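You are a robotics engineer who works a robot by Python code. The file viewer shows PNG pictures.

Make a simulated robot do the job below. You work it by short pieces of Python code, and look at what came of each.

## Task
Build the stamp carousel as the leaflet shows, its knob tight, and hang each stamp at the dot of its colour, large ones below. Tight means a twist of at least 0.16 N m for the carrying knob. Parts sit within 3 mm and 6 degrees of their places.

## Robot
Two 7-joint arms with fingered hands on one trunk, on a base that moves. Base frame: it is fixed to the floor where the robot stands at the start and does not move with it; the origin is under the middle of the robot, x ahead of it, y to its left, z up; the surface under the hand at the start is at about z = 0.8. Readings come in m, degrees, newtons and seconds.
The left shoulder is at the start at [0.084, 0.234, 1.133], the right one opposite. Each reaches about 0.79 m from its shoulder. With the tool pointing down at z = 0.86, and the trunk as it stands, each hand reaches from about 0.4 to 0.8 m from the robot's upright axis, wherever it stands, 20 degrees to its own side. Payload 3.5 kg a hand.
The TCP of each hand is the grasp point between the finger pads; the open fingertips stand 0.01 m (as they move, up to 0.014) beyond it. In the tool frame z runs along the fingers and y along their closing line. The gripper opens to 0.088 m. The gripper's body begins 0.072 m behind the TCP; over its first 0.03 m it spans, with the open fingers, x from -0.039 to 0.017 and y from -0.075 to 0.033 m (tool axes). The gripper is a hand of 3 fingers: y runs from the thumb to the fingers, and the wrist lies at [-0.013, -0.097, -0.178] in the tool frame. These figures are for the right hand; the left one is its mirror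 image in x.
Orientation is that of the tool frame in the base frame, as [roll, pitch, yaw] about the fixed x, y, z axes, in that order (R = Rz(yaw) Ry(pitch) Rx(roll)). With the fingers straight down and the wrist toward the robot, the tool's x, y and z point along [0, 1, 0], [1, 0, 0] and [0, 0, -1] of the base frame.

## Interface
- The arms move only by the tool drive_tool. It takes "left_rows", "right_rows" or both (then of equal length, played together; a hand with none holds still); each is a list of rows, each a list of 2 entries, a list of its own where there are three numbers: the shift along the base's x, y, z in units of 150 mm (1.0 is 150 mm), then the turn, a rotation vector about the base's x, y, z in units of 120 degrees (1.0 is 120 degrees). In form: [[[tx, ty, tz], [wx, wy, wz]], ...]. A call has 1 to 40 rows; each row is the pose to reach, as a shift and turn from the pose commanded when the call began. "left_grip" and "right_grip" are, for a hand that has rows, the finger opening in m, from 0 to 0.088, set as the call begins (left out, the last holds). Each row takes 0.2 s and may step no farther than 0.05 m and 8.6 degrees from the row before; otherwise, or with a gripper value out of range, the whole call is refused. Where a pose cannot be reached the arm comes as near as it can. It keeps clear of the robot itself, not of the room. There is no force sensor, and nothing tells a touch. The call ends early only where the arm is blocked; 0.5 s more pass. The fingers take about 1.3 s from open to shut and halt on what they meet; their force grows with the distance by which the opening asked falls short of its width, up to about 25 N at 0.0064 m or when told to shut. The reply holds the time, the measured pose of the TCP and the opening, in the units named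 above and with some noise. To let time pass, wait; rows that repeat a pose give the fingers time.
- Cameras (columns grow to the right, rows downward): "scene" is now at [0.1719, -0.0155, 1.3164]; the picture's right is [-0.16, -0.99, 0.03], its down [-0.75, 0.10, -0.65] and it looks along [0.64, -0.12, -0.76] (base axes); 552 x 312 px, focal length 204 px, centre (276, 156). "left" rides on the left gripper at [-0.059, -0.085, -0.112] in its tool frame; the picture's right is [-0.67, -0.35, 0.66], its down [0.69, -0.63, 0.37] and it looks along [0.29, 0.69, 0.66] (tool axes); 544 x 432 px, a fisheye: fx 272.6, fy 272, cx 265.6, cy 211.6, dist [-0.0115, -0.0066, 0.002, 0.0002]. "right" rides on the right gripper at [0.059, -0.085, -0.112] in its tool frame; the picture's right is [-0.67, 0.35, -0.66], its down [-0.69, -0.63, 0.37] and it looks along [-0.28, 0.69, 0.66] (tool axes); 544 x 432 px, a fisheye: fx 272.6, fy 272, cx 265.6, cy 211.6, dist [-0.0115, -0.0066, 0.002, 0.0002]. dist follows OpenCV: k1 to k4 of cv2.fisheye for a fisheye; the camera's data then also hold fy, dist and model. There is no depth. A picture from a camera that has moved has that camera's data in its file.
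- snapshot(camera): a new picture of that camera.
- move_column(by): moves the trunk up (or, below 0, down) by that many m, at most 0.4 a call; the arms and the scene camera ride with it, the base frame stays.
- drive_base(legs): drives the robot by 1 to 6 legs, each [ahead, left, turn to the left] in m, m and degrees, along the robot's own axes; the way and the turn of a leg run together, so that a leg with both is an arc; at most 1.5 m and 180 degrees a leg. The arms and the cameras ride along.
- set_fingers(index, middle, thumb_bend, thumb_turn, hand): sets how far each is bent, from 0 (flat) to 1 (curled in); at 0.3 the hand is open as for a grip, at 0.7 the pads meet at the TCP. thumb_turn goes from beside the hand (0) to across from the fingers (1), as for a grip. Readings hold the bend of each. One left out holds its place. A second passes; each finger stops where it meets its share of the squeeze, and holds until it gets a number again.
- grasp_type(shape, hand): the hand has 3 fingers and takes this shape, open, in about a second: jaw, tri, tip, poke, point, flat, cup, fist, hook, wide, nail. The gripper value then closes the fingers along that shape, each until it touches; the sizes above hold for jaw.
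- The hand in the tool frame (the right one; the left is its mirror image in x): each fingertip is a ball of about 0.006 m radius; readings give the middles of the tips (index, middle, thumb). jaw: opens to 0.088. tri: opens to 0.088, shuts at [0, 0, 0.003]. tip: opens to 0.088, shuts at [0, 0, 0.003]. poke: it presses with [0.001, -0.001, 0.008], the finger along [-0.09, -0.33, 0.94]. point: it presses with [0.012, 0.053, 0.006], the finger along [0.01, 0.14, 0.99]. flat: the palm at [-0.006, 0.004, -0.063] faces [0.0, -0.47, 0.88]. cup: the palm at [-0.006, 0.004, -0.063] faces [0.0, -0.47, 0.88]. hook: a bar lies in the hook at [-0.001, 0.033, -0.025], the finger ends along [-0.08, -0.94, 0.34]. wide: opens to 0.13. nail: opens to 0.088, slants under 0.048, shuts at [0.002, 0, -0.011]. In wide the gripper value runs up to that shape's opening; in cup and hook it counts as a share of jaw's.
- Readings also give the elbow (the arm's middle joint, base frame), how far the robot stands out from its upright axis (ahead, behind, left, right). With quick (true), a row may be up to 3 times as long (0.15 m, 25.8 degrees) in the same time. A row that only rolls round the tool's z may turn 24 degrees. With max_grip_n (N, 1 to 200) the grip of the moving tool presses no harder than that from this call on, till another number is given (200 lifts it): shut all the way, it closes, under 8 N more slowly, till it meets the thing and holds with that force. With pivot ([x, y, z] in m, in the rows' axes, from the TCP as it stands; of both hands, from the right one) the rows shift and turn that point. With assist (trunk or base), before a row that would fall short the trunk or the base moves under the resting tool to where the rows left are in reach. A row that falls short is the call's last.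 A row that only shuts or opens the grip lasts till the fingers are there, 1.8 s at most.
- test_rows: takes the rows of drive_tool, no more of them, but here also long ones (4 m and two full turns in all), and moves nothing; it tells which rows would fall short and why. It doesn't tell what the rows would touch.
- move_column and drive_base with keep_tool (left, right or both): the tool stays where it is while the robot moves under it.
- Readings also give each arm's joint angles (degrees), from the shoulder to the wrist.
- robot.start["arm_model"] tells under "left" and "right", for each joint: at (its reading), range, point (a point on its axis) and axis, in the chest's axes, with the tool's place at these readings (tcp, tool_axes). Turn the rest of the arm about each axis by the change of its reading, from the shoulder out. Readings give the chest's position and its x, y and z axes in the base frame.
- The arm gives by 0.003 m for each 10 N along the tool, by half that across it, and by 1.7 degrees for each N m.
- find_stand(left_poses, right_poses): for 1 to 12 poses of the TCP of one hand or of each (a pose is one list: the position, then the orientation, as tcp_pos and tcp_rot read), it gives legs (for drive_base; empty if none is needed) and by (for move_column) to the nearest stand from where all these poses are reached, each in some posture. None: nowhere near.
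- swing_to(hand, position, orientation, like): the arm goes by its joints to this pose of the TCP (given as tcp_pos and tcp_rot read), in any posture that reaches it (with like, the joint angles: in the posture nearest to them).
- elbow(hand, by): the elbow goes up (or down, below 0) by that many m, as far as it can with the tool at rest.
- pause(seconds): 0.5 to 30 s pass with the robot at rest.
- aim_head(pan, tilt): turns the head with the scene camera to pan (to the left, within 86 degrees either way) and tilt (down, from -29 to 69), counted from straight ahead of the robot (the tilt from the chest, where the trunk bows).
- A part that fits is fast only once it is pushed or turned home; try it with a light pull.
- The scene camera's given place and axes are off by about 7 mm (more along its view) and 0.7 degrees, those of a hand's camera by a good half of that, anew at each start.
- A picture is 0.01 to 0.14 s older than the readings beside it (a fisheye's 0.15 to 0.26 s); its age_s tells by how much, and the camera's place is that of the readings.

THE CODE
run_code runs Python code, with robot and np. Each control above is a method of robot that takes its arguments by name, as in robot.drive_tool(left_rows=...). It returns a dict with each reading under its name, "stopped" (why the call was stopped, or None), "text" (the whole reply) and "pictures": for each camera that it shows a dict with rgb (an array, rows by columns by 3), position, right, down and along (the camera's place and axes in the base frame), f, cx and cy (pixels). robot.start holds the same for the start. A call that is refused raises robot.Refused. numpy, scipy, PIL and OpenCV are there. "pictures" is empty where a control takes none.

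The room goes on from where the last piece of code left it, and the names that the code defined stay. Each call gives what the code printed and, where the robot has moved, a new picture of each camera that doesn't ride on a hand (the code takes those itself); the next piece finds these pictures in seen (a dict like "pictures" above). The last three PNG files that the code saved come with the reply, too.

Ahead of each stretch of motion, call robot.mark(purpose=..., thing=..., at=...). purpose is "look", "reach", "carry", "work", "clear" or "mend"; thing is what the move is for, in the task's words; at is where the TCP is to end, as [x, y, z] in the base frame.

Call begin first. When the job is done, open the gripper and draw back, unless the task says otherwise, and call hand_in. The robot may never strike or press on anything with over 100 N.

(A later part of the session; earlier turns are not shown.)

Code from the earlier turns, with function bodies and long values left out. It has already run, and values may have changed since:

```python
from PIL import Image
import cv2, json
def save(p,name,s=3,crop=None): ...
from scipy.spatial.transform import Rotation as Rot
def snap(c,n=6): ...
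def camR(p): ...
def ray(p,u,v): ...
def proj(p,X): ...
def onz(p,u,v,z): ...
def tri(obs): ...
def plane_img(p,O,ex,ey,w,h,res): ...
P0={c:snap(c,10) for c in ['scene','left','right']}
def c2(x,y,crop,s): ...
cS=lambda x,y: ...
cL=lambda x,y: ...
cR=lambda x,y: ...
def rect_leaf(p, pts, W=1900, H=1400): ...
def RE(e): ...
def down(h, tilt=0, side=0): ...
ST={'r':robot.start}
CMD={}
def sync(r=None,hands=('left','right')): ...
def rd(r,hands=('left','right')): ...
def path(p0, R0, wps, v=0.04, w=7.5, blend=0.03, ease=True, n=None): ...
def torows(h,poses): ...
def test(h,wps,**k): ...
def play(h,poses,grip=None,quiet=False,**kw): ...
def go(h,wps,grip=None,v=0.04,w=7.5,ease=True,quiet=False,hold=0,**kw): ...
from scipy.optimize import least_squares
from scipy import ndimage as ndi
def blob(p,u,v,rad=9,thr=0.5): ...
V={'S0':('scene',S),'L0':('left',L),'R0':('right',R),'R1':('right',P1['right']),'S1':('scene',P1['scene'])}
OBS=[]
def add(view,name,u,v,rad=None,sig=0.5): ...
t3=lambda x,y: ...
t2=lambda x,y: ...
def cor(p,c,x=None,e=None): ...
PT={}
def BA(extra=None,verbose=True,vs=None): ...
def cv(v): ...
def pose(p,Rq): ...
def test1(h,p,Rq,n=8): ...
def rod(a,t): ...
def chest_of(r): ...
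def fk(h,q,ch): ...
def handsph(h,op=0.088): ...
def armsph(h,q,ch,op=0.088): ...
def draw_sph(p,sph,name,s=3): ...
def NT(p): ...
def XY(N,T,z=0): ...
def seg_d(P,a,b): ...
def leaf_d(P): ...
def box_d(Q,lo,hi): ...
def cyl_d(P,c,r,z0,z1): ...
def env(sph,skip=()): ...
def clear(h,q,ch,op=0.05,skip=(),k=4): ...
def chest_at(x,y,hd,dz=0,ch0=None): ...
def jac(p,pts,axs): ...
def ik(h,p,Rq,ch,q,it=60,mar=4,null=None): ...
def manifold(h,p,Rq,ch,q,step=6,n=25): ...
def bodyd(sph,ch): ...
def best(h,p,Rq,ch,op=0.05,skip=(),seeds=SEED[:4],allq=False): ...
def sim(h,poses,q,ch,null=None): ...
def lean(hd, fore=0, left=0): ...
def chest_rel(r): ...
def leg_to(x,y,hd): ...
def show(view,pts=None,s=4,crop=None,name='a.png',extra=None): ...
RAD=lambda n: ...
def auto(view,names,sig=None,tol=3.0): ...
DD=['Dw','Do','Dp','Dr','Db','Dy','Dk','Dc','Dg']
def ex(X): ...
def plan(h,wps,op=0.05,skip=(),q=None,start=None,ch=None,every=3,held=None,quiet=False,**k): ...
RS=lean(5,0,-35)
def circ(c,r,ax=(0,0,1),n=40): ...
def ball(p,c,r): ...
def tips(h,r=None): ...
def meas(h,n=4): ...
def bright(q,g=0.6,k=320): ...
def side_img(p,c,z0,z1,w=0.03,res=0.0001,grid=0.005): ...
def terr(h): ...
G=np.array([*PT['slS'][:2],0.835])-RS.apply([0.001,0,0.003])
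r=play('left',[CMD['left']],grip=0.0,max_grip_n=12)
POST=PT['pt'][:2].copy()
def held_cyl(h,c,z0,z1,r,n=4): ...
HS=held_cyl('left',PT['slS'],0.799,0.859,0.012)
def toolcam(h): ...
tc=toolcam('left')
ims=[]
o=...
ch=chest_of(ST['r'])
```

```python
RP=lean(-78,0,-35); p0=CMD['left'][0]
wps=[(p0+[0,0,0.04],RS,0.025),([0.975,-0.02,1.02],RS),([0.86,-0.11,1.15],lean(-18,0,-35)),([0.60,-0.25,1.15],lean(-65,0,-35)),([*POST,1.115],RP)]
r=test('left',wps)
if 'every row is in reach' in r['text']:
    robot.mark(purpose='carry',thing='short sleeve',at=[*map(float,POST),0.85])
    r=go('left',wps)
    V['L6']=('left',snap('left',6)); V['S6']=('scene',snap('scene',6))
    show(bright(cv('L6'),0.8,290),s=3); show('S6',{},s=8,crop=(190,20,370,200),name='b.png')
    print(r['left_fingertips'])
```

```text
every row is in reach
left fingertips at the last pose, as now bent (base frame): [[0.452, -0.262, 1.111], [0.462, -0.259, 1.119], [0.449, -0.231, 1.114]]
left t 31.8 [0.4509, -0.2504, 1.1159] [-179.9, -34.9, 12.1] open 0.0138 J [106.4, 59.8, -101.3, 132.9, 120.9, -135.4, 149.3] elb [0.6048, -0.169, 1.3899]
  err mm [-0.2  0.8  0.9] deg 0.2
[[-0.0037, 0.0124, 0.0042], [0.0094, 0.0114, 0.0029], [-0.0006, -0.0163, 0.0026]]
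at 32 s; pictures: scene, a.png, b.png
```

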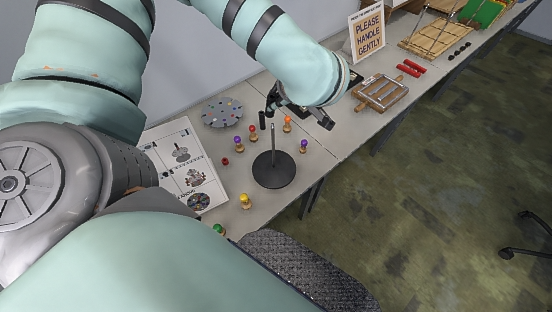

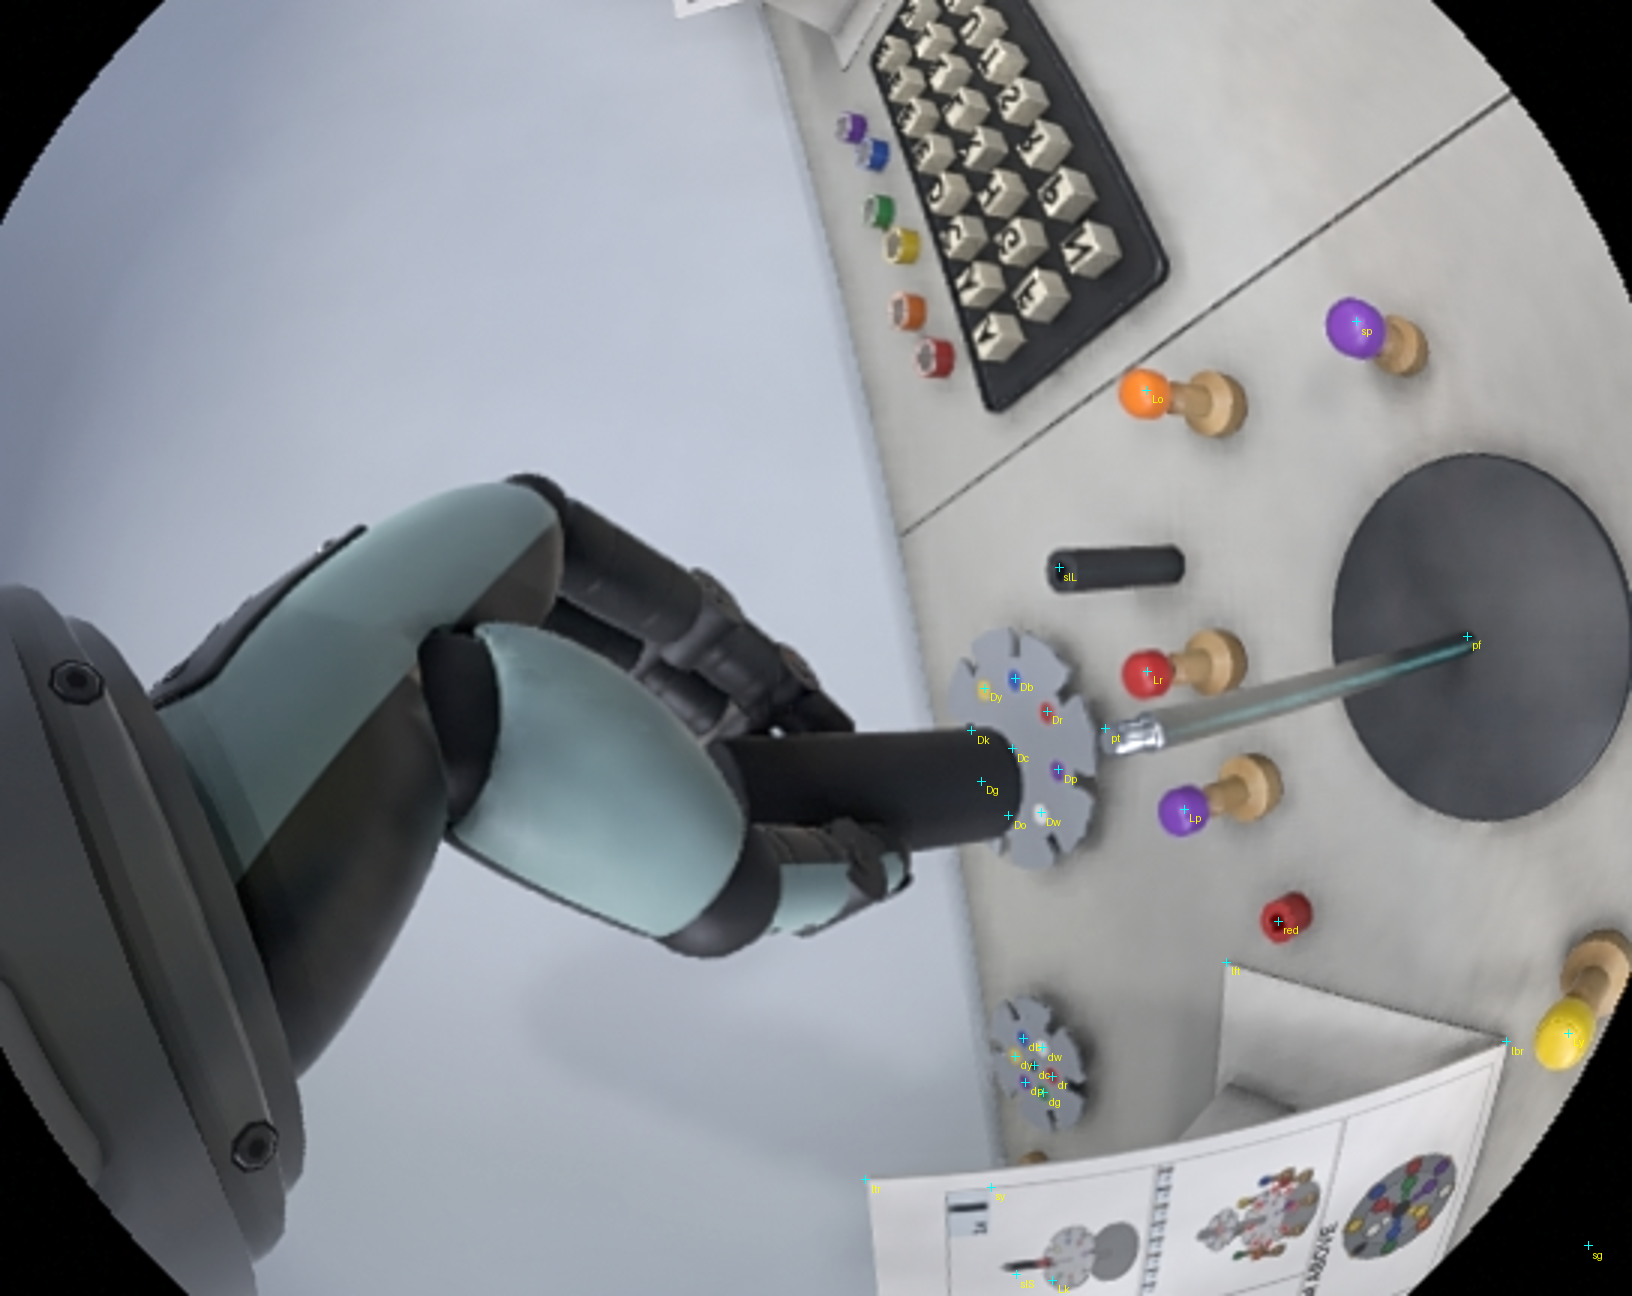

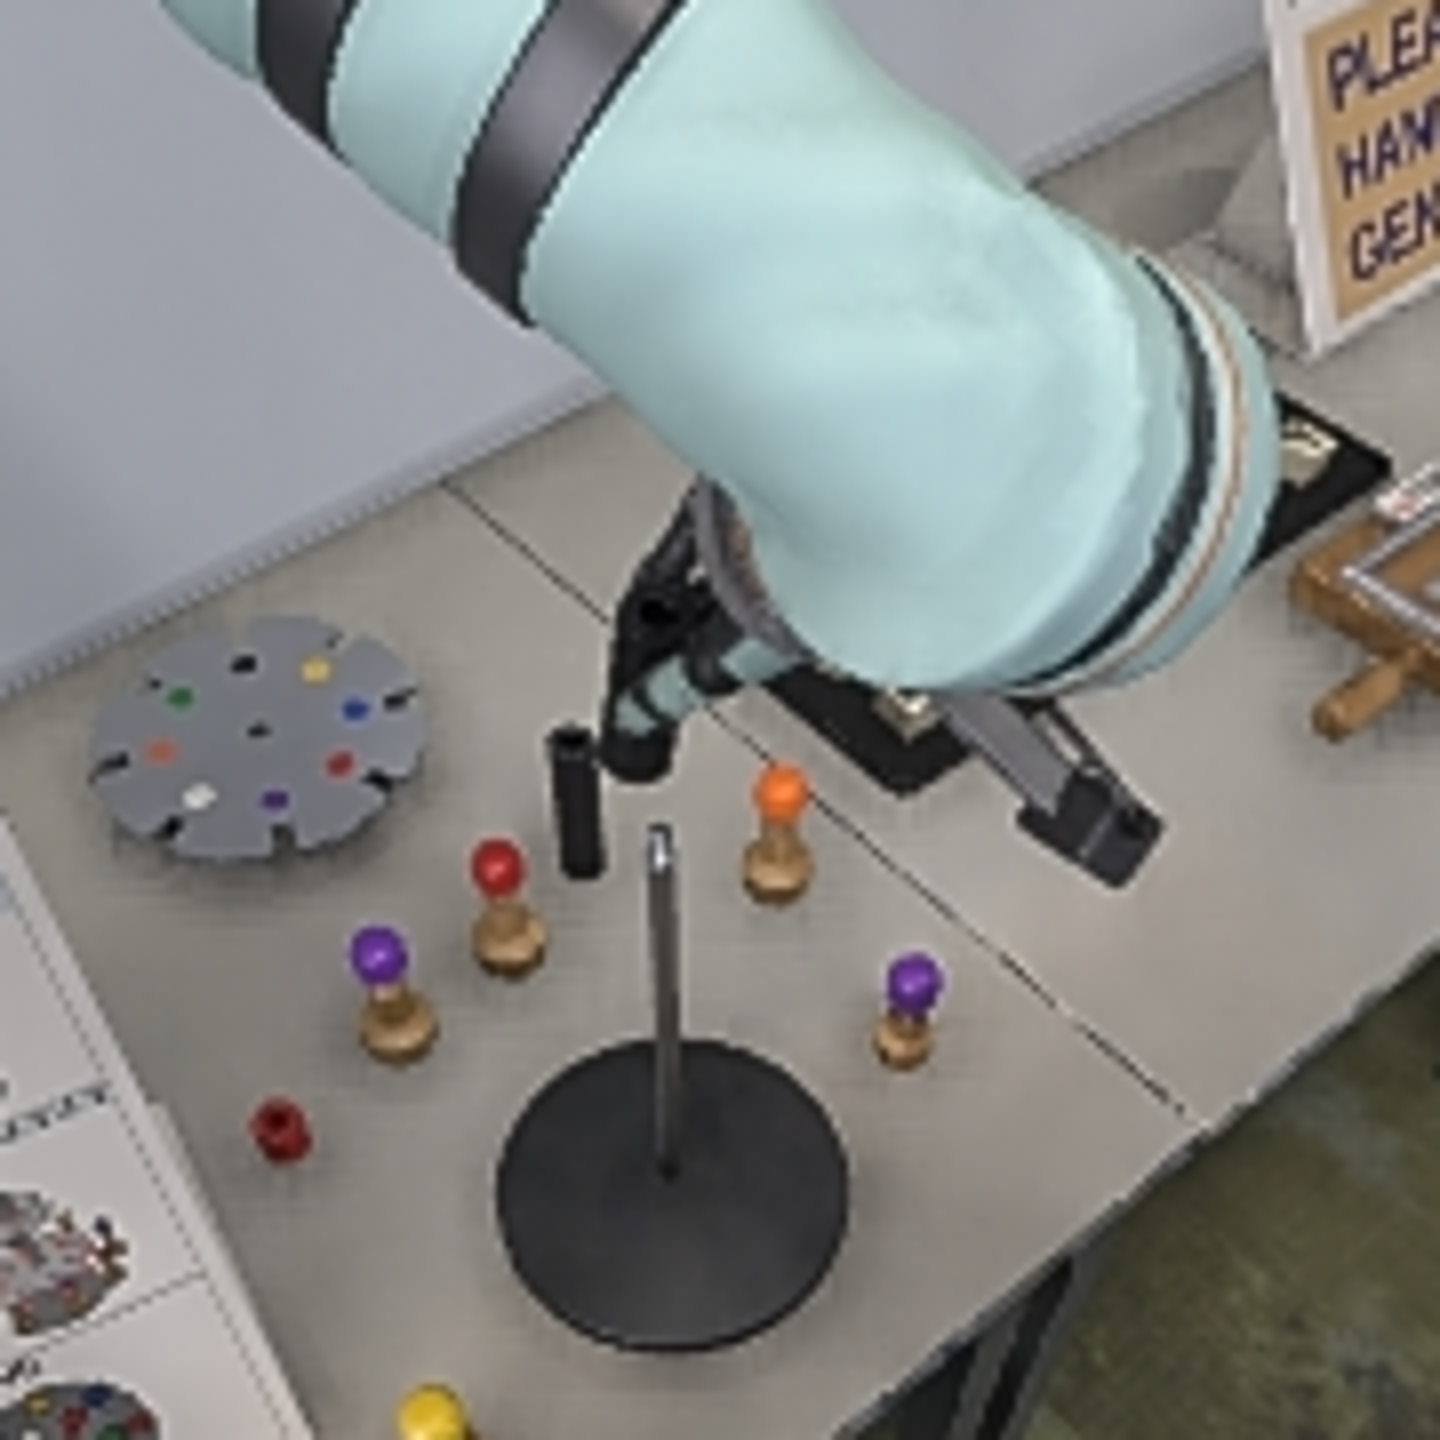

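```python
RAD=lambda n: 0.0127 if n[0] in 'Ls' else (0.0065 if n[1]!='c' else 0.005)
auto('L6',['Dy','Db','Dr','Dp','Dw','Lp','Lr','Lo','sp','Ly'],tol=3.5); auto('S6',DD+['Lp','Lr','Lo','sp','Ly'])
add('L6','slL',*t3(1060,571),None,0.6); add('L6','lbr',*t3(1507,1043),None,0.8); add('L6','lft',*t3(1226,962),None,0.8); add('L6','red',*t3(1277,920),None,0.8); add('L6','ltr',*t3(866,1180),None,0.8)
def grid(p,crop,s,name,step=10):
    im=Image.fromarray(p['rgb']).crop(crop); im=im.resize((int(im.width*s),int(im.height*s)),Image.BICUBIC); im.save(name)
grid(bright(V['L6'][1],0.7,290),(235,225,405,300),10,'a.png')
grid(bright(V['S6'][1],0.55,330),(255,85,290,140),24,'b.png')
```

```text
at 32 s; pictures: a.png, b.png
```

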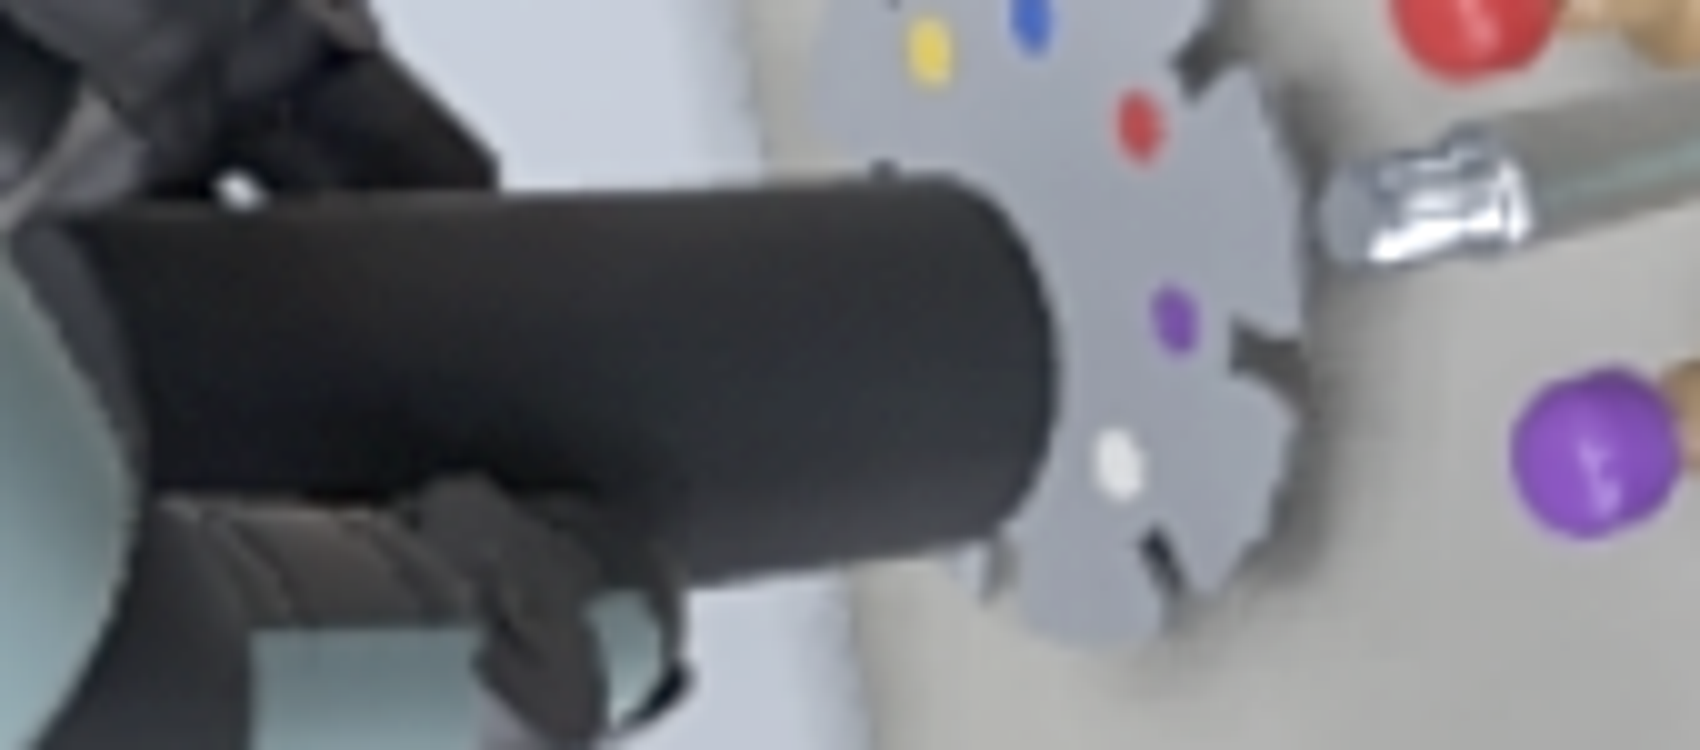

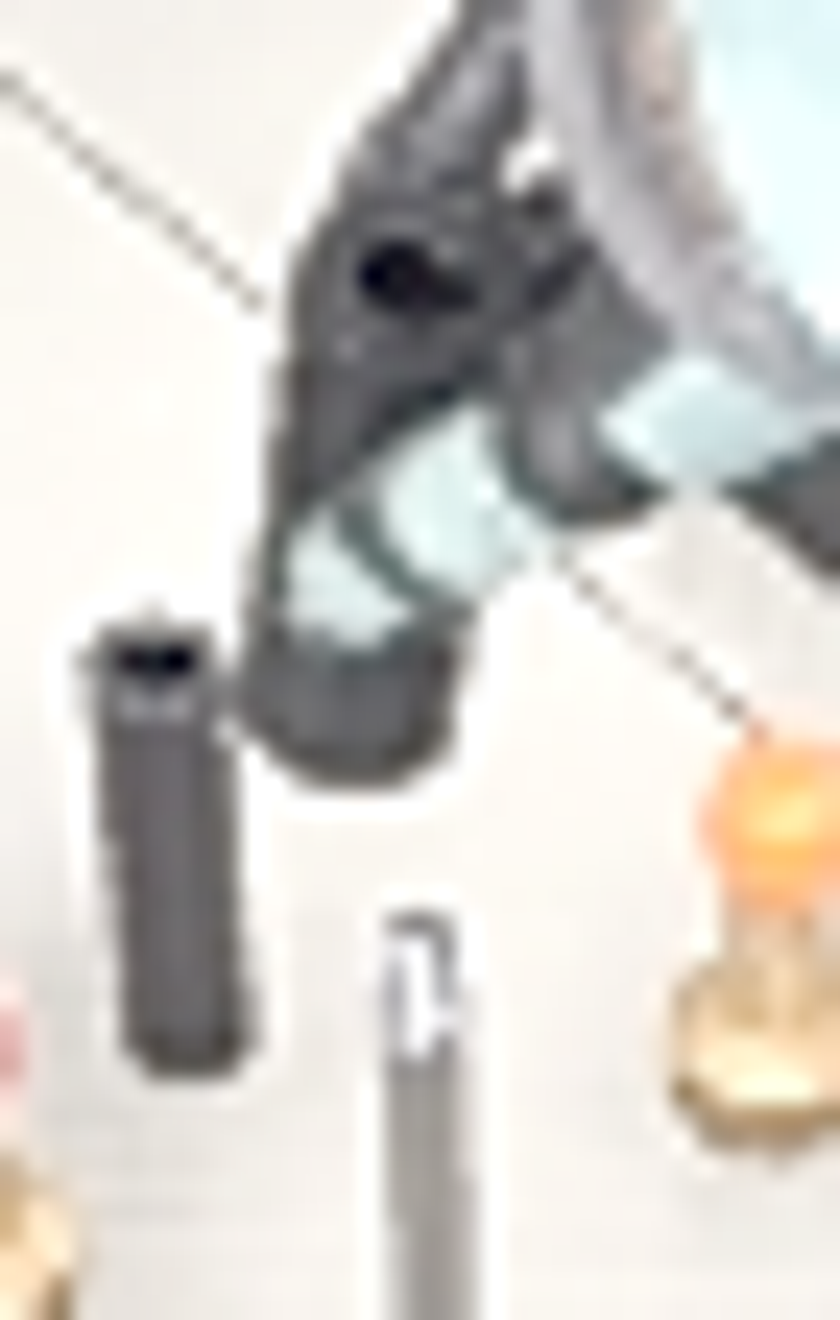

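```python
ca=lambda x,y:c2(x,y,(235,225),10); cb=lambda x,y:c2(x,y,(255,85),24)
OBS[:]=[o for o in OBS if o[1] not in ('pt',) or o[0] in('R0',)]
add('L6','pt',*ca(1350,217),None,0.4); add('S6','pt',*cb(420,937),None,0.4); add('L6','pf',*t3(1466,640),None,0.8); add('S6','pf',*c2(670,1170,(190,20),8),None,0.7)
OBS[:]=[o for o in OBS if o[:2]!=('R0','pt')]; add('R0','pt',*cR(393,632),None,0.8); add('S0','pt',*cS(569,284),None,0.8)
BA(ex,False); print(PT['pt'],PT['pf'])
def edge_res(p,u,v,B,a,r):
    d=ray(p,u,v); n=np.cross(d,a); n/=np.linalg.norm(n); return (abs((p['position']-B)@n)-r)/np.linalg.norm(B-p['position'])*p['f']
def arc_res(p,u,v,B,a,r):
    C=proj(p,circ(B,r,a,360)); return np.min(np.linalg.norm(C-[u,v],axis=1))*np.sign(-cv2.pointPolygonTest(C.astype(np.float32),(float(u),float(v)),False) or 1)
def axis(t): a=np.array([t[0],t[1],1.]); return a/np.linalg.norm(a)
def fit_cyl(B0,r,Ln,edges,arcs,tops=(),t0=(0,0),pri=None):
    def f(x):
        B=x[:3];a=axis(x[3:5]); res=[edge_res(p,u,v,B,a,r)/w for p,u,v,w in edges]+[arc_res(p,u,v,B,a,r)/w for p,u,v,w in arcs]
        for p,u,v,w in tops: res+=list((proj(p,B+a*Ln)-[u,v])/w)
        if pri: res+=list(pri(B,a))
        return res
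    s=least_squares(f,np.r_[B0,t0],x_scale=[.001]*3+[.02]*2,diff_step=None); sd=np.sqrt(np.diag(np.linalg.inv(s.jac.T@s.jac)))
    print('B',s.x[:3],'tilt deg',np.degrees(np.arctan(s.x[3:])),'sd',np.round(sd[:3]*1000,1),np.round(np.degrees(sd[3:]),1),'res',np.round(s.fun,1))
    return s.x[:3],axis(s.x[3:5])
l,s=cv('L6'),cv('S6')
B,a=fit_cyl([0.455,-0.25,1.08],0.0117,0.06,
 [(l,*ca(*xy),.3) for xy in [(240,205),(520,192),(700,187),(860,180),(700,587),(830,565),(950,546)]]+[(s,*cb(*xy),.4) for xy in [(288,320),(270,480),(248,660),(465,640)]],
 [(l,*ca(*xy),.3) for xy in [(1000,208),(1040,275),(1058,370),(1045,460),(1015,512)]]+[(s,*cb(*xy),.4) for xy in [(350,790),(280,757),(430,762)]],[(s,*cb(405,275),.5)])
def cyl_lines(p,B,a,r,Ln):
    n=np.cross(B-p['position'],a);n/=np.linalg.norm(n);t=np.linspace(0,Ln,10)[:,None]
    return {1:circ(B,r,a),2:circ(B+a*Ln,r,a),3:B+n*r+a*t,4:B-n*r+a*t}
o=cyl_lines(l,B,a,.0117,.06); o.update({k+10:v for k,v in cyl_lines(l,np.array([*PT['pt'][:2],0.812]),np.array([0,0,1.]),.0045,.22).items()}); o['pt']=PT['pt']
show(bright(l,0.7,290),o,s=6,crop=(225,180,505,310))
```

```text
scene [-0.7218  0.6012  2.2434] [-0.6366  0.4337 -0.7741] sd [1.1 1.4 1.3] [0.11 0.09 0.09]
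left [-0.835  -1.4216  3.1493] [-0.2403 -0.0189 -0.0949] sd [1.2 0.8 1. ] [0.1  0.09 0.08]
right [ 1.0856 -1.1093 -8.0714] [-0.0807 -0.0927  0.3345] sd [1.2 1.1 1.2] [0.12 0.11 0.1 ]
[ 0.4503 -0.2499  1.0456] [ 0.4503 -0.2499  0.8177]
B [ 0.4562 -0.2489  1.0784] tilt deg [-8.7266 -1.7078] sd [0.6 0.3 0.4] [1.  0.6] res [-0.   0.7 -0.1 -0.5  0.6 -0.2 -0.2 -0.3 -0.6 -0.9 -0.9  0.3 -0.3 -0.4  0.3  0.2 -0.  -0.9 -0.5  1.1 -0.5]
at 32 s; pictures: a.png
```

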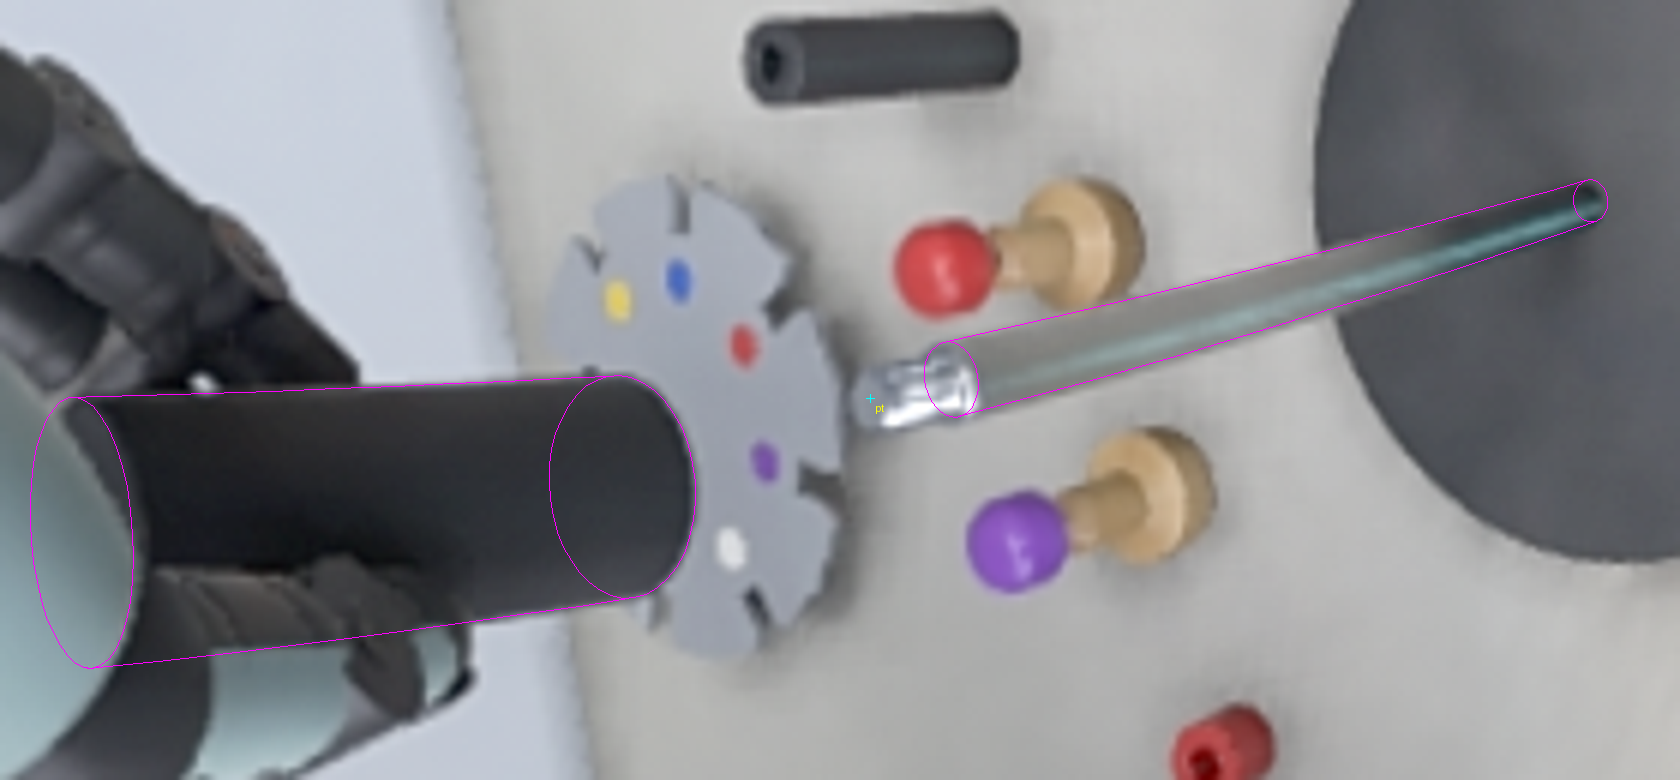

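```python
POST=PT['pt'][:2].copy(); ZP=PT['pt'][2]
def align(a,b=(0,0,1.)):
    b=np.array(b,float);v=np.cross(a,b);s_=np.linalg.norm(v); return Rot.from_rotvec(v/max(s_,1e-12)*np.arctan2(s_,a@b))
def move_obj(h,B,Bt,dR=None):
    # commanded pose that takes the held point B (world) to Bt, turned by dR
    p,Rq=CMD[h]; dR=dR or Rot.identity(); pm=np.array(ST['r'][h+'_tcp_pos'])
    return p+(Bt+dR.apply(pm-B)-pm),dR*Rq
def tool_of(h,B,a):
    r=ST['r'];Rq=RE(r[h+'_tcp_rot']); return Rq.inv().apply(B-np.array(r[h+'_tcp_pos'])),Rq.inv().apply(a)
def world_of(h,Bt,at):
    r=ST['r'];Rq=RE(r[h+'_tcp_rot']); return Rq.apply(Bt)+np.array(r[h+'_tcp_pos']),Rq.apply(at)
Bt,at=tool_of('left',B,a); print(Bt,at)
p1,R1=move_obj('left',B,np.array([*POST,ZP+0.006]),align(a))
r=go('left',[(p1,R1)],v=0.012,w=4)
V['L7']=('left',snap('left',6)); V['S7']=('scene',snap('scene',6))
B,a=world_of('left',Bt,at); print(B,a)
def both(l,s,B,a,r_,Ln,cl,cs,sl=9,ss=22):
    for p,c,sc,nm in ((l,cl,sl,'a.png'),(s,cs,ss,'b.png')):
        o=cyl_lines(p,B,a,r_,Ln); o.update({k+10:v for k,v in cyl_lines(p,np.array([*POST,0.812]),np.array([0,0,1.]),.0045,.22).items()}); o['t']=circ([*POST,ZP],0.004)
        show(bright(p,0.7,290),o,s=sc,crop=c,name=nm)
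both(cv('L7'),cv('S7'),B,a,.0117,.06,(235,215,415,305),(255,90,295,145))
```

```text
[-0.0169 -0.0003  0.0339] [ 0.4386 -0.0046 -0.8987]
left t 32.9 [0.4511, -0.2506, 1.0901] [-179.9, -26.1, 11.8] open 0.0139 J [98.1, 64.8, -96.3, 136.4, 109.2, -128.9, 147.5] elb [0.635, -0.1647, 1.362]
  err mm [0.1 0.5 1.5] deg 0.16
[ 0.4507 -0.2503  1.0522] [-0.0021  0.0026  1.    ]
at 33 s; pictures: scene, a.png, b.png
```

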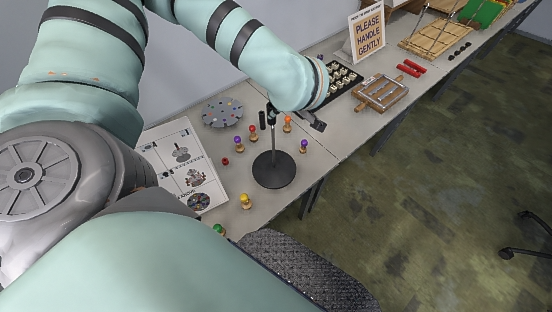

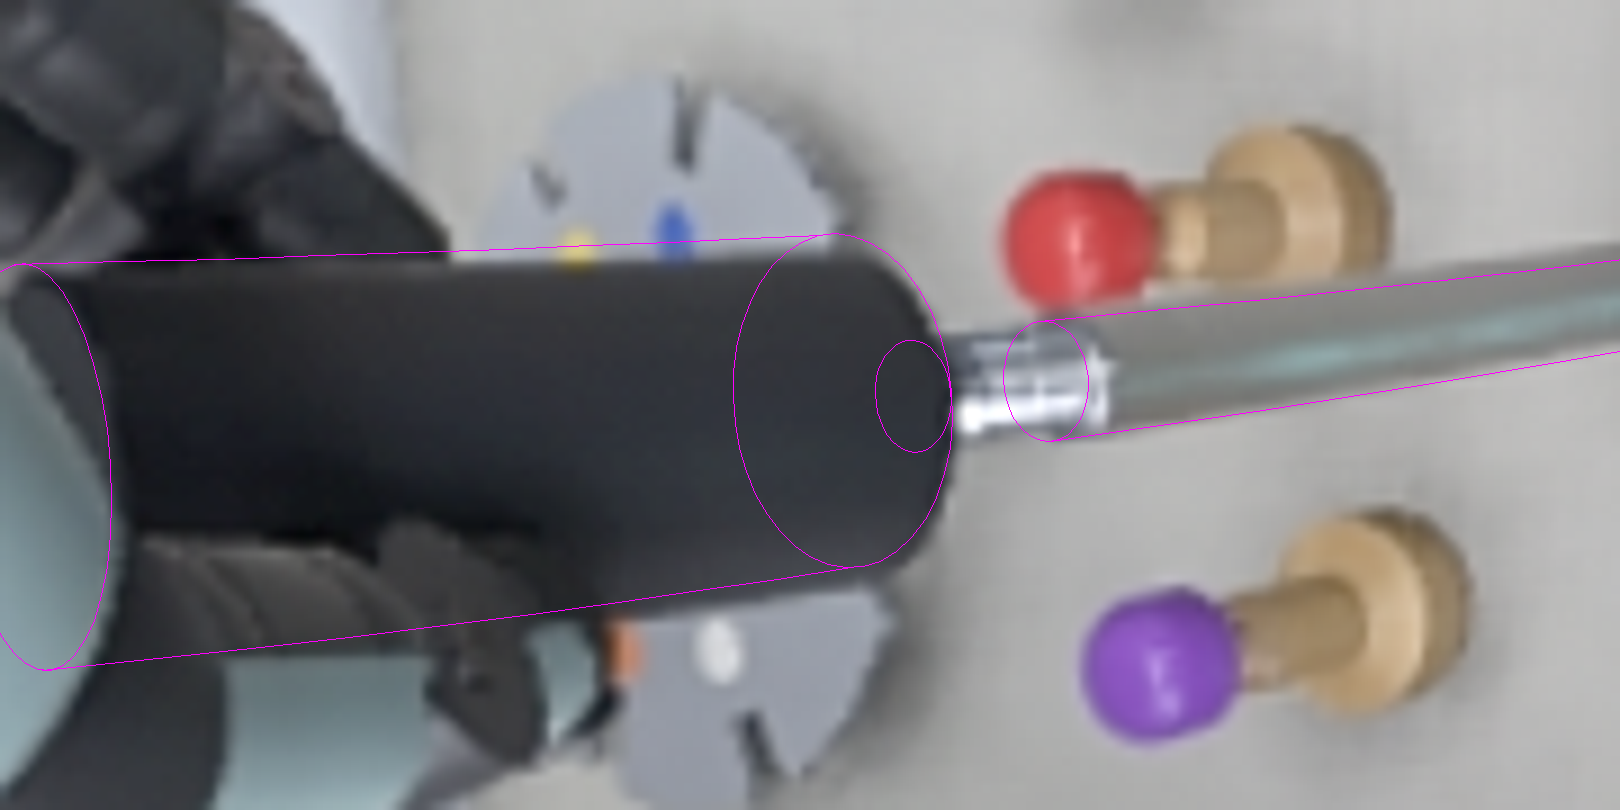

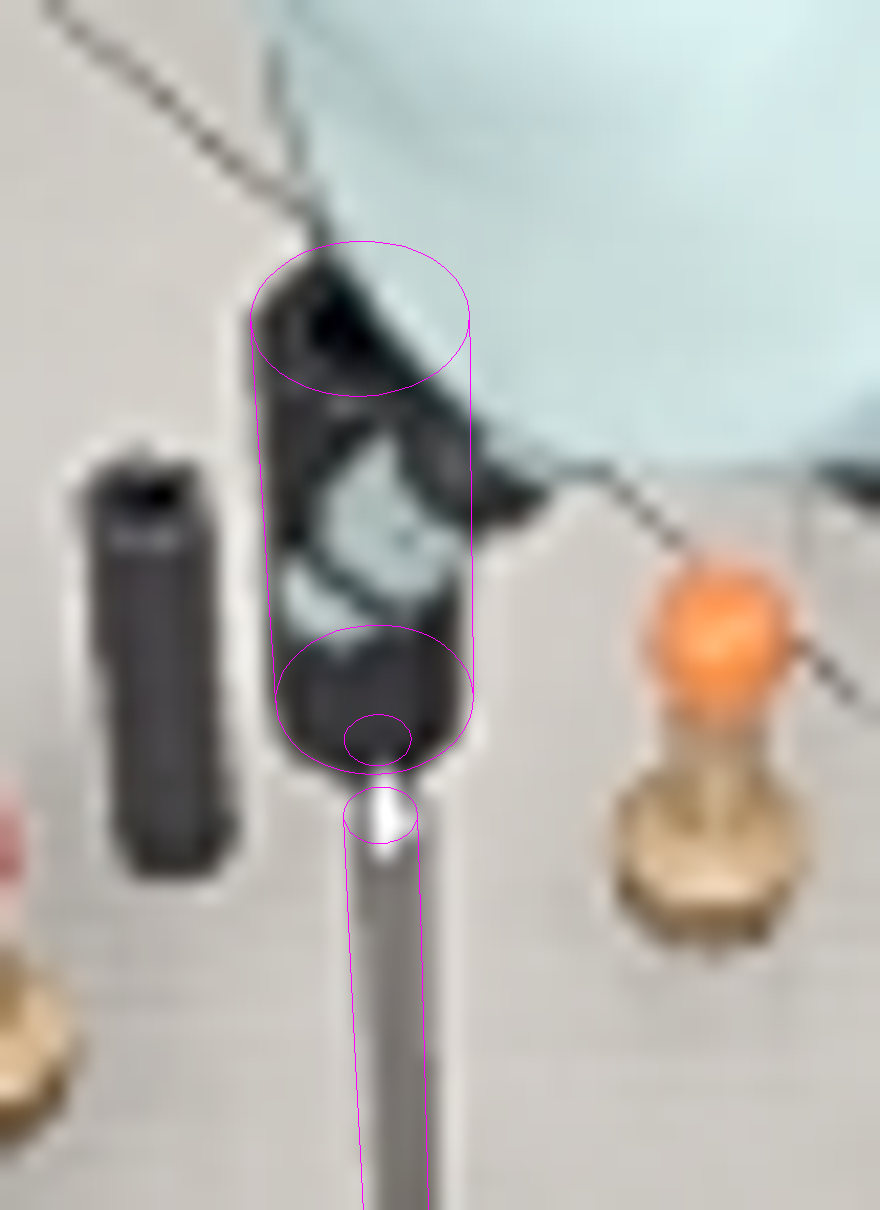

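```python
def prof(p,c,z,w=0.025,dz=0.002,res=0.0001):
    d=np.array([*c[:2],0])-p['position']; d[2]=0; d/=np.linalg.norm(d); e=np.array([d[1],-d[0],0])
    im=plane_img(p,np.array([*c[:2],z+dz])-e*w,e,[0,0,-1],2*w,2*dz,res).astype(float).mean(0)
    return np.arange(len(im))*res-w,im,e
def edges_at(p,c,z,r,x0=0,tol=0.003,dz=0.002,w=0.025):
    x,im,e=prof(p,c,z,dz=dz,w=w); g=np.linalg.norm(ndi.gaussian_filter1d(im,3,axis=0,order=1),axis=1); out=[]
    for sg in (-1,1):
        m=np.abs(x-x0-sg*r)<tol; i=np.argmax(g*m); k=m&(g>0.6*g[i])&(np.abs(x-x[i])<0.002); out.append((x[k]*g[k]).sum()/g[k].sum())
    return np.array(out)*1000,e
for v,zs,zp in (('L7',(1.056,1.062,1.068,1.075,1.085),(1.02,1.0,0.98,0.96)),('S7',(1.054,1.06,1.066,1.085,1.1),(1.015,1.0,0.98,0.96))):
    p=cv(v)
    for z in zs: ed,e=edges_at(p,POST,z,0.0117); print(v,'sleeve',z,np.round(ed,1),round(ed.mean(),2))
    for z in zp: ed,e=edges_at(p,POST,z,0.0045,dz=0.006); print(v,'post',z,np.round(ed,1),round(ed.mean(),2))
    print(e)
Image.fromarray(np.hstack([side_img(bright(cv(v),0.7,290),POST,0.98,1.125,0.025,0.00015) for v in ['L7','S7']])).save('a.png')
```

```text
L7 sleeve 1.056 [-12.9  10.8] -1.02
L7 sleeve 1.062 [-12.9  10.7] -1.1
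L7 sleeve 1.068 [-12.9  10.7] -1.08
L7 sleeve 1.075 [-12.9  10.9] -1.03
L7 sleeve 1.085 [-13.8  14. ] 0.1
L7 post 1.02 [-4.6  5.8] 0.62
L7 post 1.0 [-4.2  5.4] 0.57
L7 post 0.98 [-4.1  5.9] 0.9
L7 post 0.96 [-3.9  6. ] 1.06
[-0.4554 -0.8903  0.    ]
S7 sleeve 1.054 [-12.9  10.2] -1.31
S7 sleeve 1.06 [-12.8  10.2] -1.27
S7 sleeve 1.066 [-12.7  10.3] -1.2
S7 sleeve 1.085 [-11.8  13.7] 0.99
S7 sleeve 1.1 [-11.7  10.2] -0.74
S7 post 1.015 [-3.9  6.2] 1.19
S7 post 1.0 [-3.7  6.2] 1.24
S7 post 0.98 [-2.8  6.2] 1.7
S7 post 0.96 [-3.   6.1] 1.55
[-0.8843 -0.4669  0.    ]
at 33 s; pictures: a.png
```

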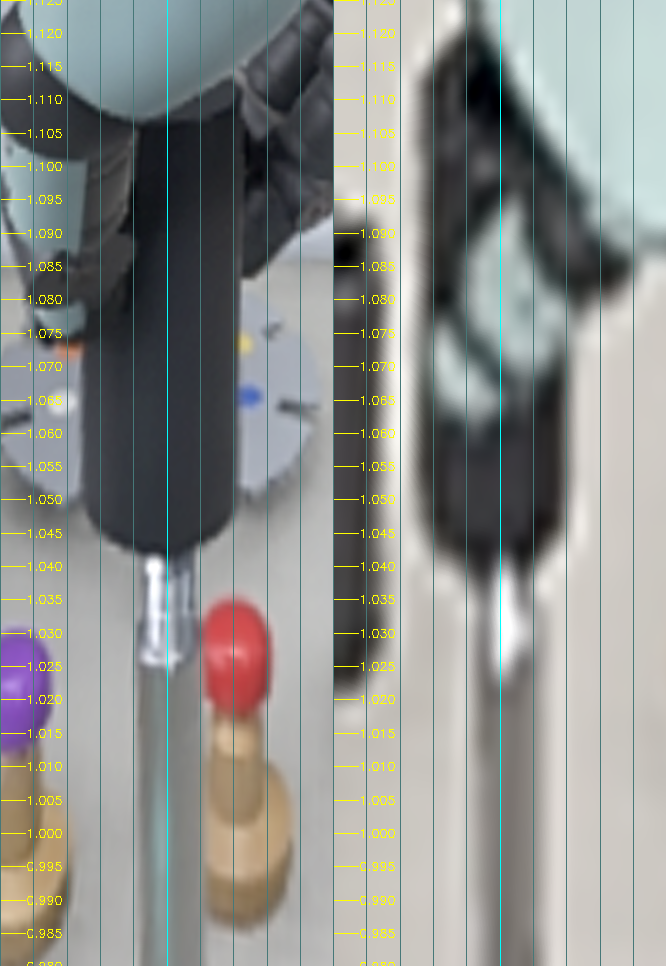

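```python
def nudge(h,d,dR=None,about=None,rows=1,**kw):
    p,Rq=CMD[h]; d=np.array(d,float)
    if dR is None: return play(h,[(p+d*(i+1)/rows,Rq) for i in range(rows)],**kw)
    about=p if about is None else np.array(about); out=[]
    for i in range(rows):
        Ri=Rot.from_rotvec(dR.as_rotvec()*(i+1)/rows); out.append((about+Ri.apply(p-about)+d*(i+1)/rows,Ri*Rq))
    return play(h,out,**kw)
def rel_off(views,specs,c=None):
    c=POST if c is None else c; A=[];b=[]
    for p,(zs,r,zp) in zip(views,specs):
        es=[edges_at(p,c,z,r)[0] for z in zs]; ep=[edges_at(p,c,z,0.005,dz=0.006)[0] for z in zp]; e=edges_at(p,c,zs[0],r)[1]
        ms=np.mean(es,1);mp=np.mean(ep,1); print('obj',np.round(ms,2),'w',np.round(np.diff(es).ravel(),1),'post',np.round(mp,2),'w',np.round(np.diff(ep).ravel(),1))
        A.append(e[:2]); b.append(np.median(mp)-np.median(ms))
    d=np.linalg.lstsq(np.array(A),np.array(b),rcond=None)[0]; print('need',np.round(b,2),'-> move mm',d); return d/1000
r=nudge('left',[-0.0023,-0.0004,-0.003])
V['L8']=('left',snap('left',6)); V['S8']=('scene',snap('scene',8))
d=rel_off([cv('L8'),cv('S8')],[((1.052,1.057,1.062),.012,(1.02,1.01,1.0)),((1.051,1.055,1.059),.012,(1.015,1.005,0.995))])
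Image.fromarray(np.hstack([side_img(bright(cv(v),0.7,290),POST,0.98,1.125,0.025,0.00015) for v in ['L8','S8']])).save('a.png')
```

```text
left t 33.6 [0.4476, -0.2493, 1.0864] [180.0, -26.1, 11.8] open 0.0139 J [97.8, 64.0, -96.6, 135.9, 108.8, -128.9, 147.9] elb [0.6318, -0.1667, 1.3599]
  err mm [-1.1  2.2  0.8] deg 0.24
obj [1.09 1.32 1.39] w [24.1 23.8 23.9] post [1.05 1.27 0.84] w [10.2 10.7  9.8]
obj [1.41 1.48 1.52] w [23.2 23.3 23.2] post [0.77 1.27 1.41] w [ 8.7 10.1 10.2]
need [-0.27 -0.21] -> move mm [0.0972 0.2546]
at 34 s; pictures: scene, a.png
```

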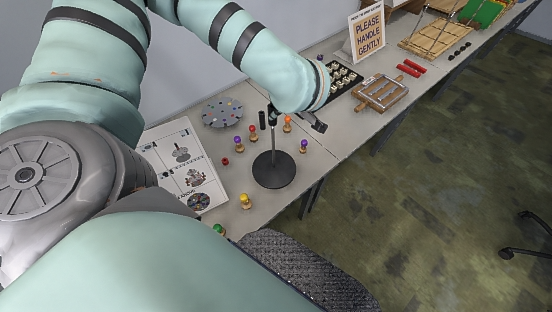

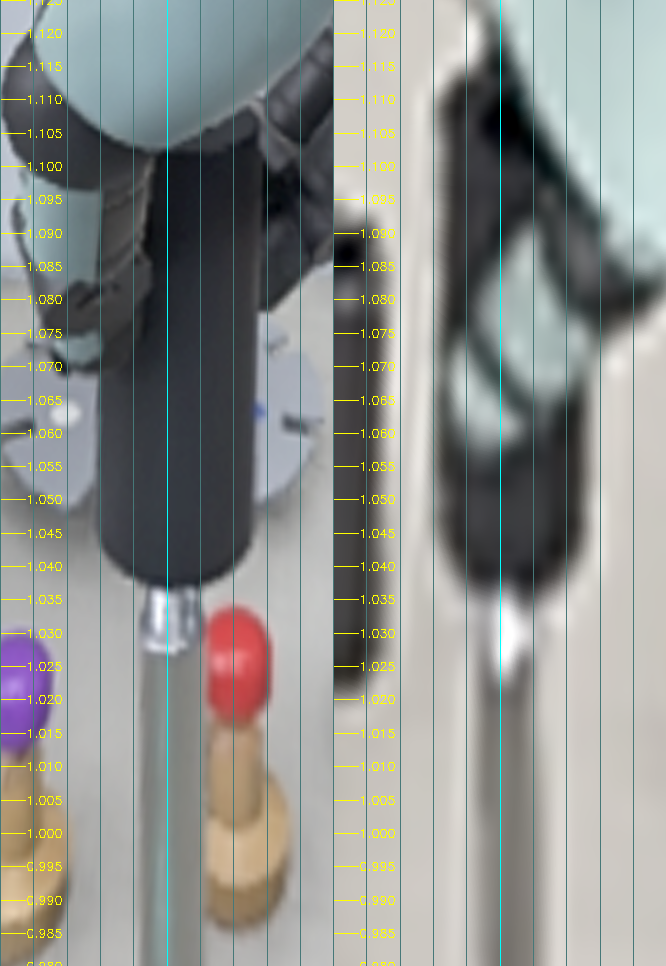

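```python
r=nudge('left',[0.0001,0.0002,-0.022],rows=4)
V['L9']=('left',snap('left',3))
Image.fromarray(np.hstack([side_img(bright(cv(v),0.7,290),POST,0.98,1.125,0.025,0.00015) for v in ['L8','L9']])).save('a.png'); print(r['left_fingertips'])
```

```text
left t 34.7 [0.4475, -0.2496, 1.065] [180.0, -26.2, 11.8] open 0.0137 J [94.9, 62.2, -98.1, 135.3, 105.1, -128.3, 149.3] elb [0.6278, -0.1727, 1.3446]
  err mm [-1.3  1.7  1.4] deg 0.26
[[-0.0046, 0.0115, 0.0048], [0.01, 0.0126, 0.0024], [0.0013, -0.0159, 0.0025]]
at 35 s; pictures: scene, a.png
```

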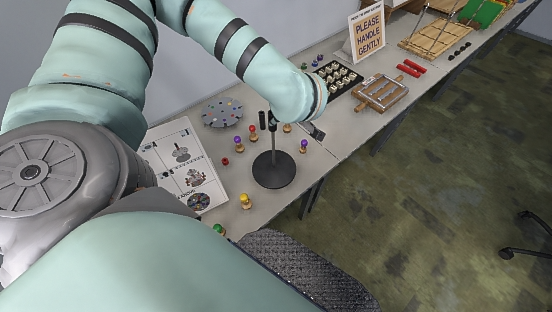

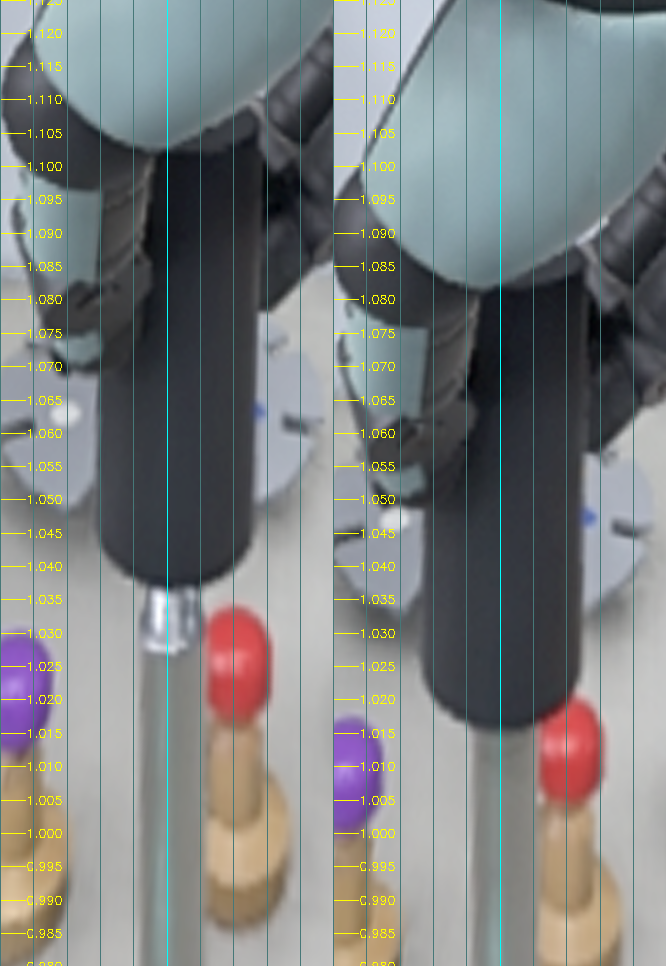

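```python
def rim_pts(p,c,r,z,tol=3.0,n=60,ang=None,ming=6):
    t=np.radians(np.linspace(0,360,n,endpoint=False) if ang is None else ang); out=[]
    im=ndi.gaussian_filter(p['rgb'].astype(float),(0.5,0.5,0))
    for a in t:
        e=np.array([np.cos(a),np.sin(a),0]); X=np.array([c[0],c[1],z])+r*e; u=proj(p,X)
        tg=proj(p,X+0.001*np.array([-e[1],e[0],0]))-u; nn=np.array([tg[1],-tg[0]]); nn/=np.linalg.norm(nn)
        s=np.arange(-tol,tol+.01,0.1); xy=u+s[:,None]*nn
        if xy.min()<1 or xy[:,0].max()>im.shape[1]-2 or xy[:,1].max()>im.shape[0]-2: continue
        v=np.stack([ndi.map_coordinates(im[...,k],[xy[:,1],xy[:,0]],order=1) for k in range(3)],1)
        g=np.linalg.norm(ndi.gaussian_filter1d(v,4,axis=0,order=1),axis=1)*10; i=g.argmax()
        if g[i]>ming and 3<i<len(s)-4: out.append((a,xy[i],nn))
    return out
def fit_rim(vs,c,r,z,far=True,tol=3,fixr=False,it=2):
    x=np.array([c[0],c[1],z,r])
    for k in range(it):
        data=[]
        for p in vs:
            d=x[:2]-p['position'][:2]; a0=np.degrees(np.arctan2(d[1],d[0]))
            data+=[(p,*o) for o in rim_pts(p,x[:2],x[3],x[2],tol,ang=a0+np.linspace(-95,95,30) if far else None)]
        f=lambda y:np.r_[[(proj(p,np.array([y[0]+y[3]*np.cos(a),y[1]+y[3]*np.sin(a),y[2]]))-uv)@nn/0.3 for p,a,uv,nn in data],(y[3]-r)/(1e-5 if fixr else 1)]
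        s=least_squares(f,x,loss='cauchy',x_scale=0.001); x=s.x
    print('rim',x,'n',len(data),'rms',np.median(np.abs(s.fun))*0.3); return x
xb=fit_rim([cv(v) for v in ['L6','S6','Su','R0','S1','L2','Sd']],POST,0.08,0.814)
p0,R0_=CMD['left']; ax_=R0_.apply([0,1,0])
Rl=Rot.from_rotvec(ax_*np.radians(8))*R0_; print(R0_.as_euler('xyz',degrees=True),Rl.as_euler('xyz',degrees=True))
Rl=Rl if abs(Rl.as_euler('xyz',degrees=True)[1])>30 else Rot.from_rotvec(-ax_*np.radians(8))*R0_
for Rq in (R0_,Rl):
    s_=handsph('left',0.014); P_=Rq.apply(s_[:,:3]); print(np.round((np.hypot(P_[:,0],P_[:,1])-s_[:,3]-0.005)*1000)[6:])
plan('left',[(p0+[0,0,-0.03],R0_),(p0+[0,0,-0.07],Rl),([p0[0],p0[1],0.855],Rl)],op=0.02,skip=('post','base'))
```

```text
rim [ 0.4492 -0.2493  0.8105  0.0796] n 189 rms 0.12284946565319682
[-179.8267  -26.1142   11.9116] [-179.812   -34.1141   11.8825]
[ 24.  14.  18.  27.  13.  21.   6.   6.  16.  31.  64. 115.  99.]
[ 27.  16.  21.  34.  20.  28.  17.  18.  27.  42.  78. 123. 110.]
0 [ 0.449 -0.251  1.049]  [  92   61  -98  133  102 -127  149] elbz 1.33 [(199, 'sp', 0), (200, 'leaf', 26)] arm (200, 'leaf', 26) body 116
3 [ 0.449 -0.251  1.004]  [  89   53 -104  128  101 -130  152] elbz 1.30 [(162, 'sp', 0), (170, 'Lr', 1)] arm (180, 'leaf', 26) body 123
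6 [ 0.449 -0.251  0.959]  [  83   48 -106  122   96 -130  153] elbz 1.27 [(128, 'sp', 3), (141, 'Lr', 1)] arm (155, 'leaf', 26) body 126
9 [ 0.449 -0.251  0.915]  [  77   45 -107  117   88 -128  152] elbz 1.23 [(98, 'sp', 3), (103, 'table', 0)] arm (124, 'leaf', 24) body 128
12 [ 0.449 -0.251  0.87 ]  [  71   41 -108  110   81 -124  149] elbz 1.19 [(58, 'table', 0), (73, 'sp', 6)] arm (97, 'leaf', 24) body 129
13 [ 0.449 -0.251  0.855]  [  69   40 -108  107   79 -123  148] elbz 1.18 [(43, 'table', 0), (68, 'sp', 6)] arm (89, 'leaf', 24) body 129
at 35 s; pictures: none, as the robot has not moved
```

```python
Rl=Rot.from_rotvec((Rl*R0_.inv()).as_rotvec()*6/8)*R0_
r=go('left',[(p0+[0,0,-0.025],R0_,0.012),(p0+[0,0,-0.065],Rl,0.015),([p0[0],p0[1],0.875],Rl,0.022),([p0[0],p0[1],0.851],Rl,0.01)],max_grip_n=6,grip=0.0)
V['L10']=('left',snap('left',4)); V['S10']=('scene',snap('scene',4))
o=cyl_lines(cv('L10'),np.array([0.4493,-0.2498,0.8105]),np.array([0,0,1.]),0.012,0.06); o['b']=circ([0.4492,-0.2493,0.8105],0.0796)
show(bright(cv('L10')),o,s=3); print(r['left_fingertips'])
```

```text
left t 38.2 [0.4494, -0.2497, 0.855] [-180.0, -32.0, 11.9] open 0.0156 J [68.3, 41.6, -107.2, 109.1, 76.4, -121.4, 148.9] elb [0.5759, -0.1857, 1.1875]
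  err mm [0.6 1.6 4. ] deg 0.21
[[-0.0055, 0.0116, 0.0048], [0.01, 0.0126, 0.0024], [0.0, -0.0175, 0.0013]]
at 38 s; pictures: scene, a.png
```

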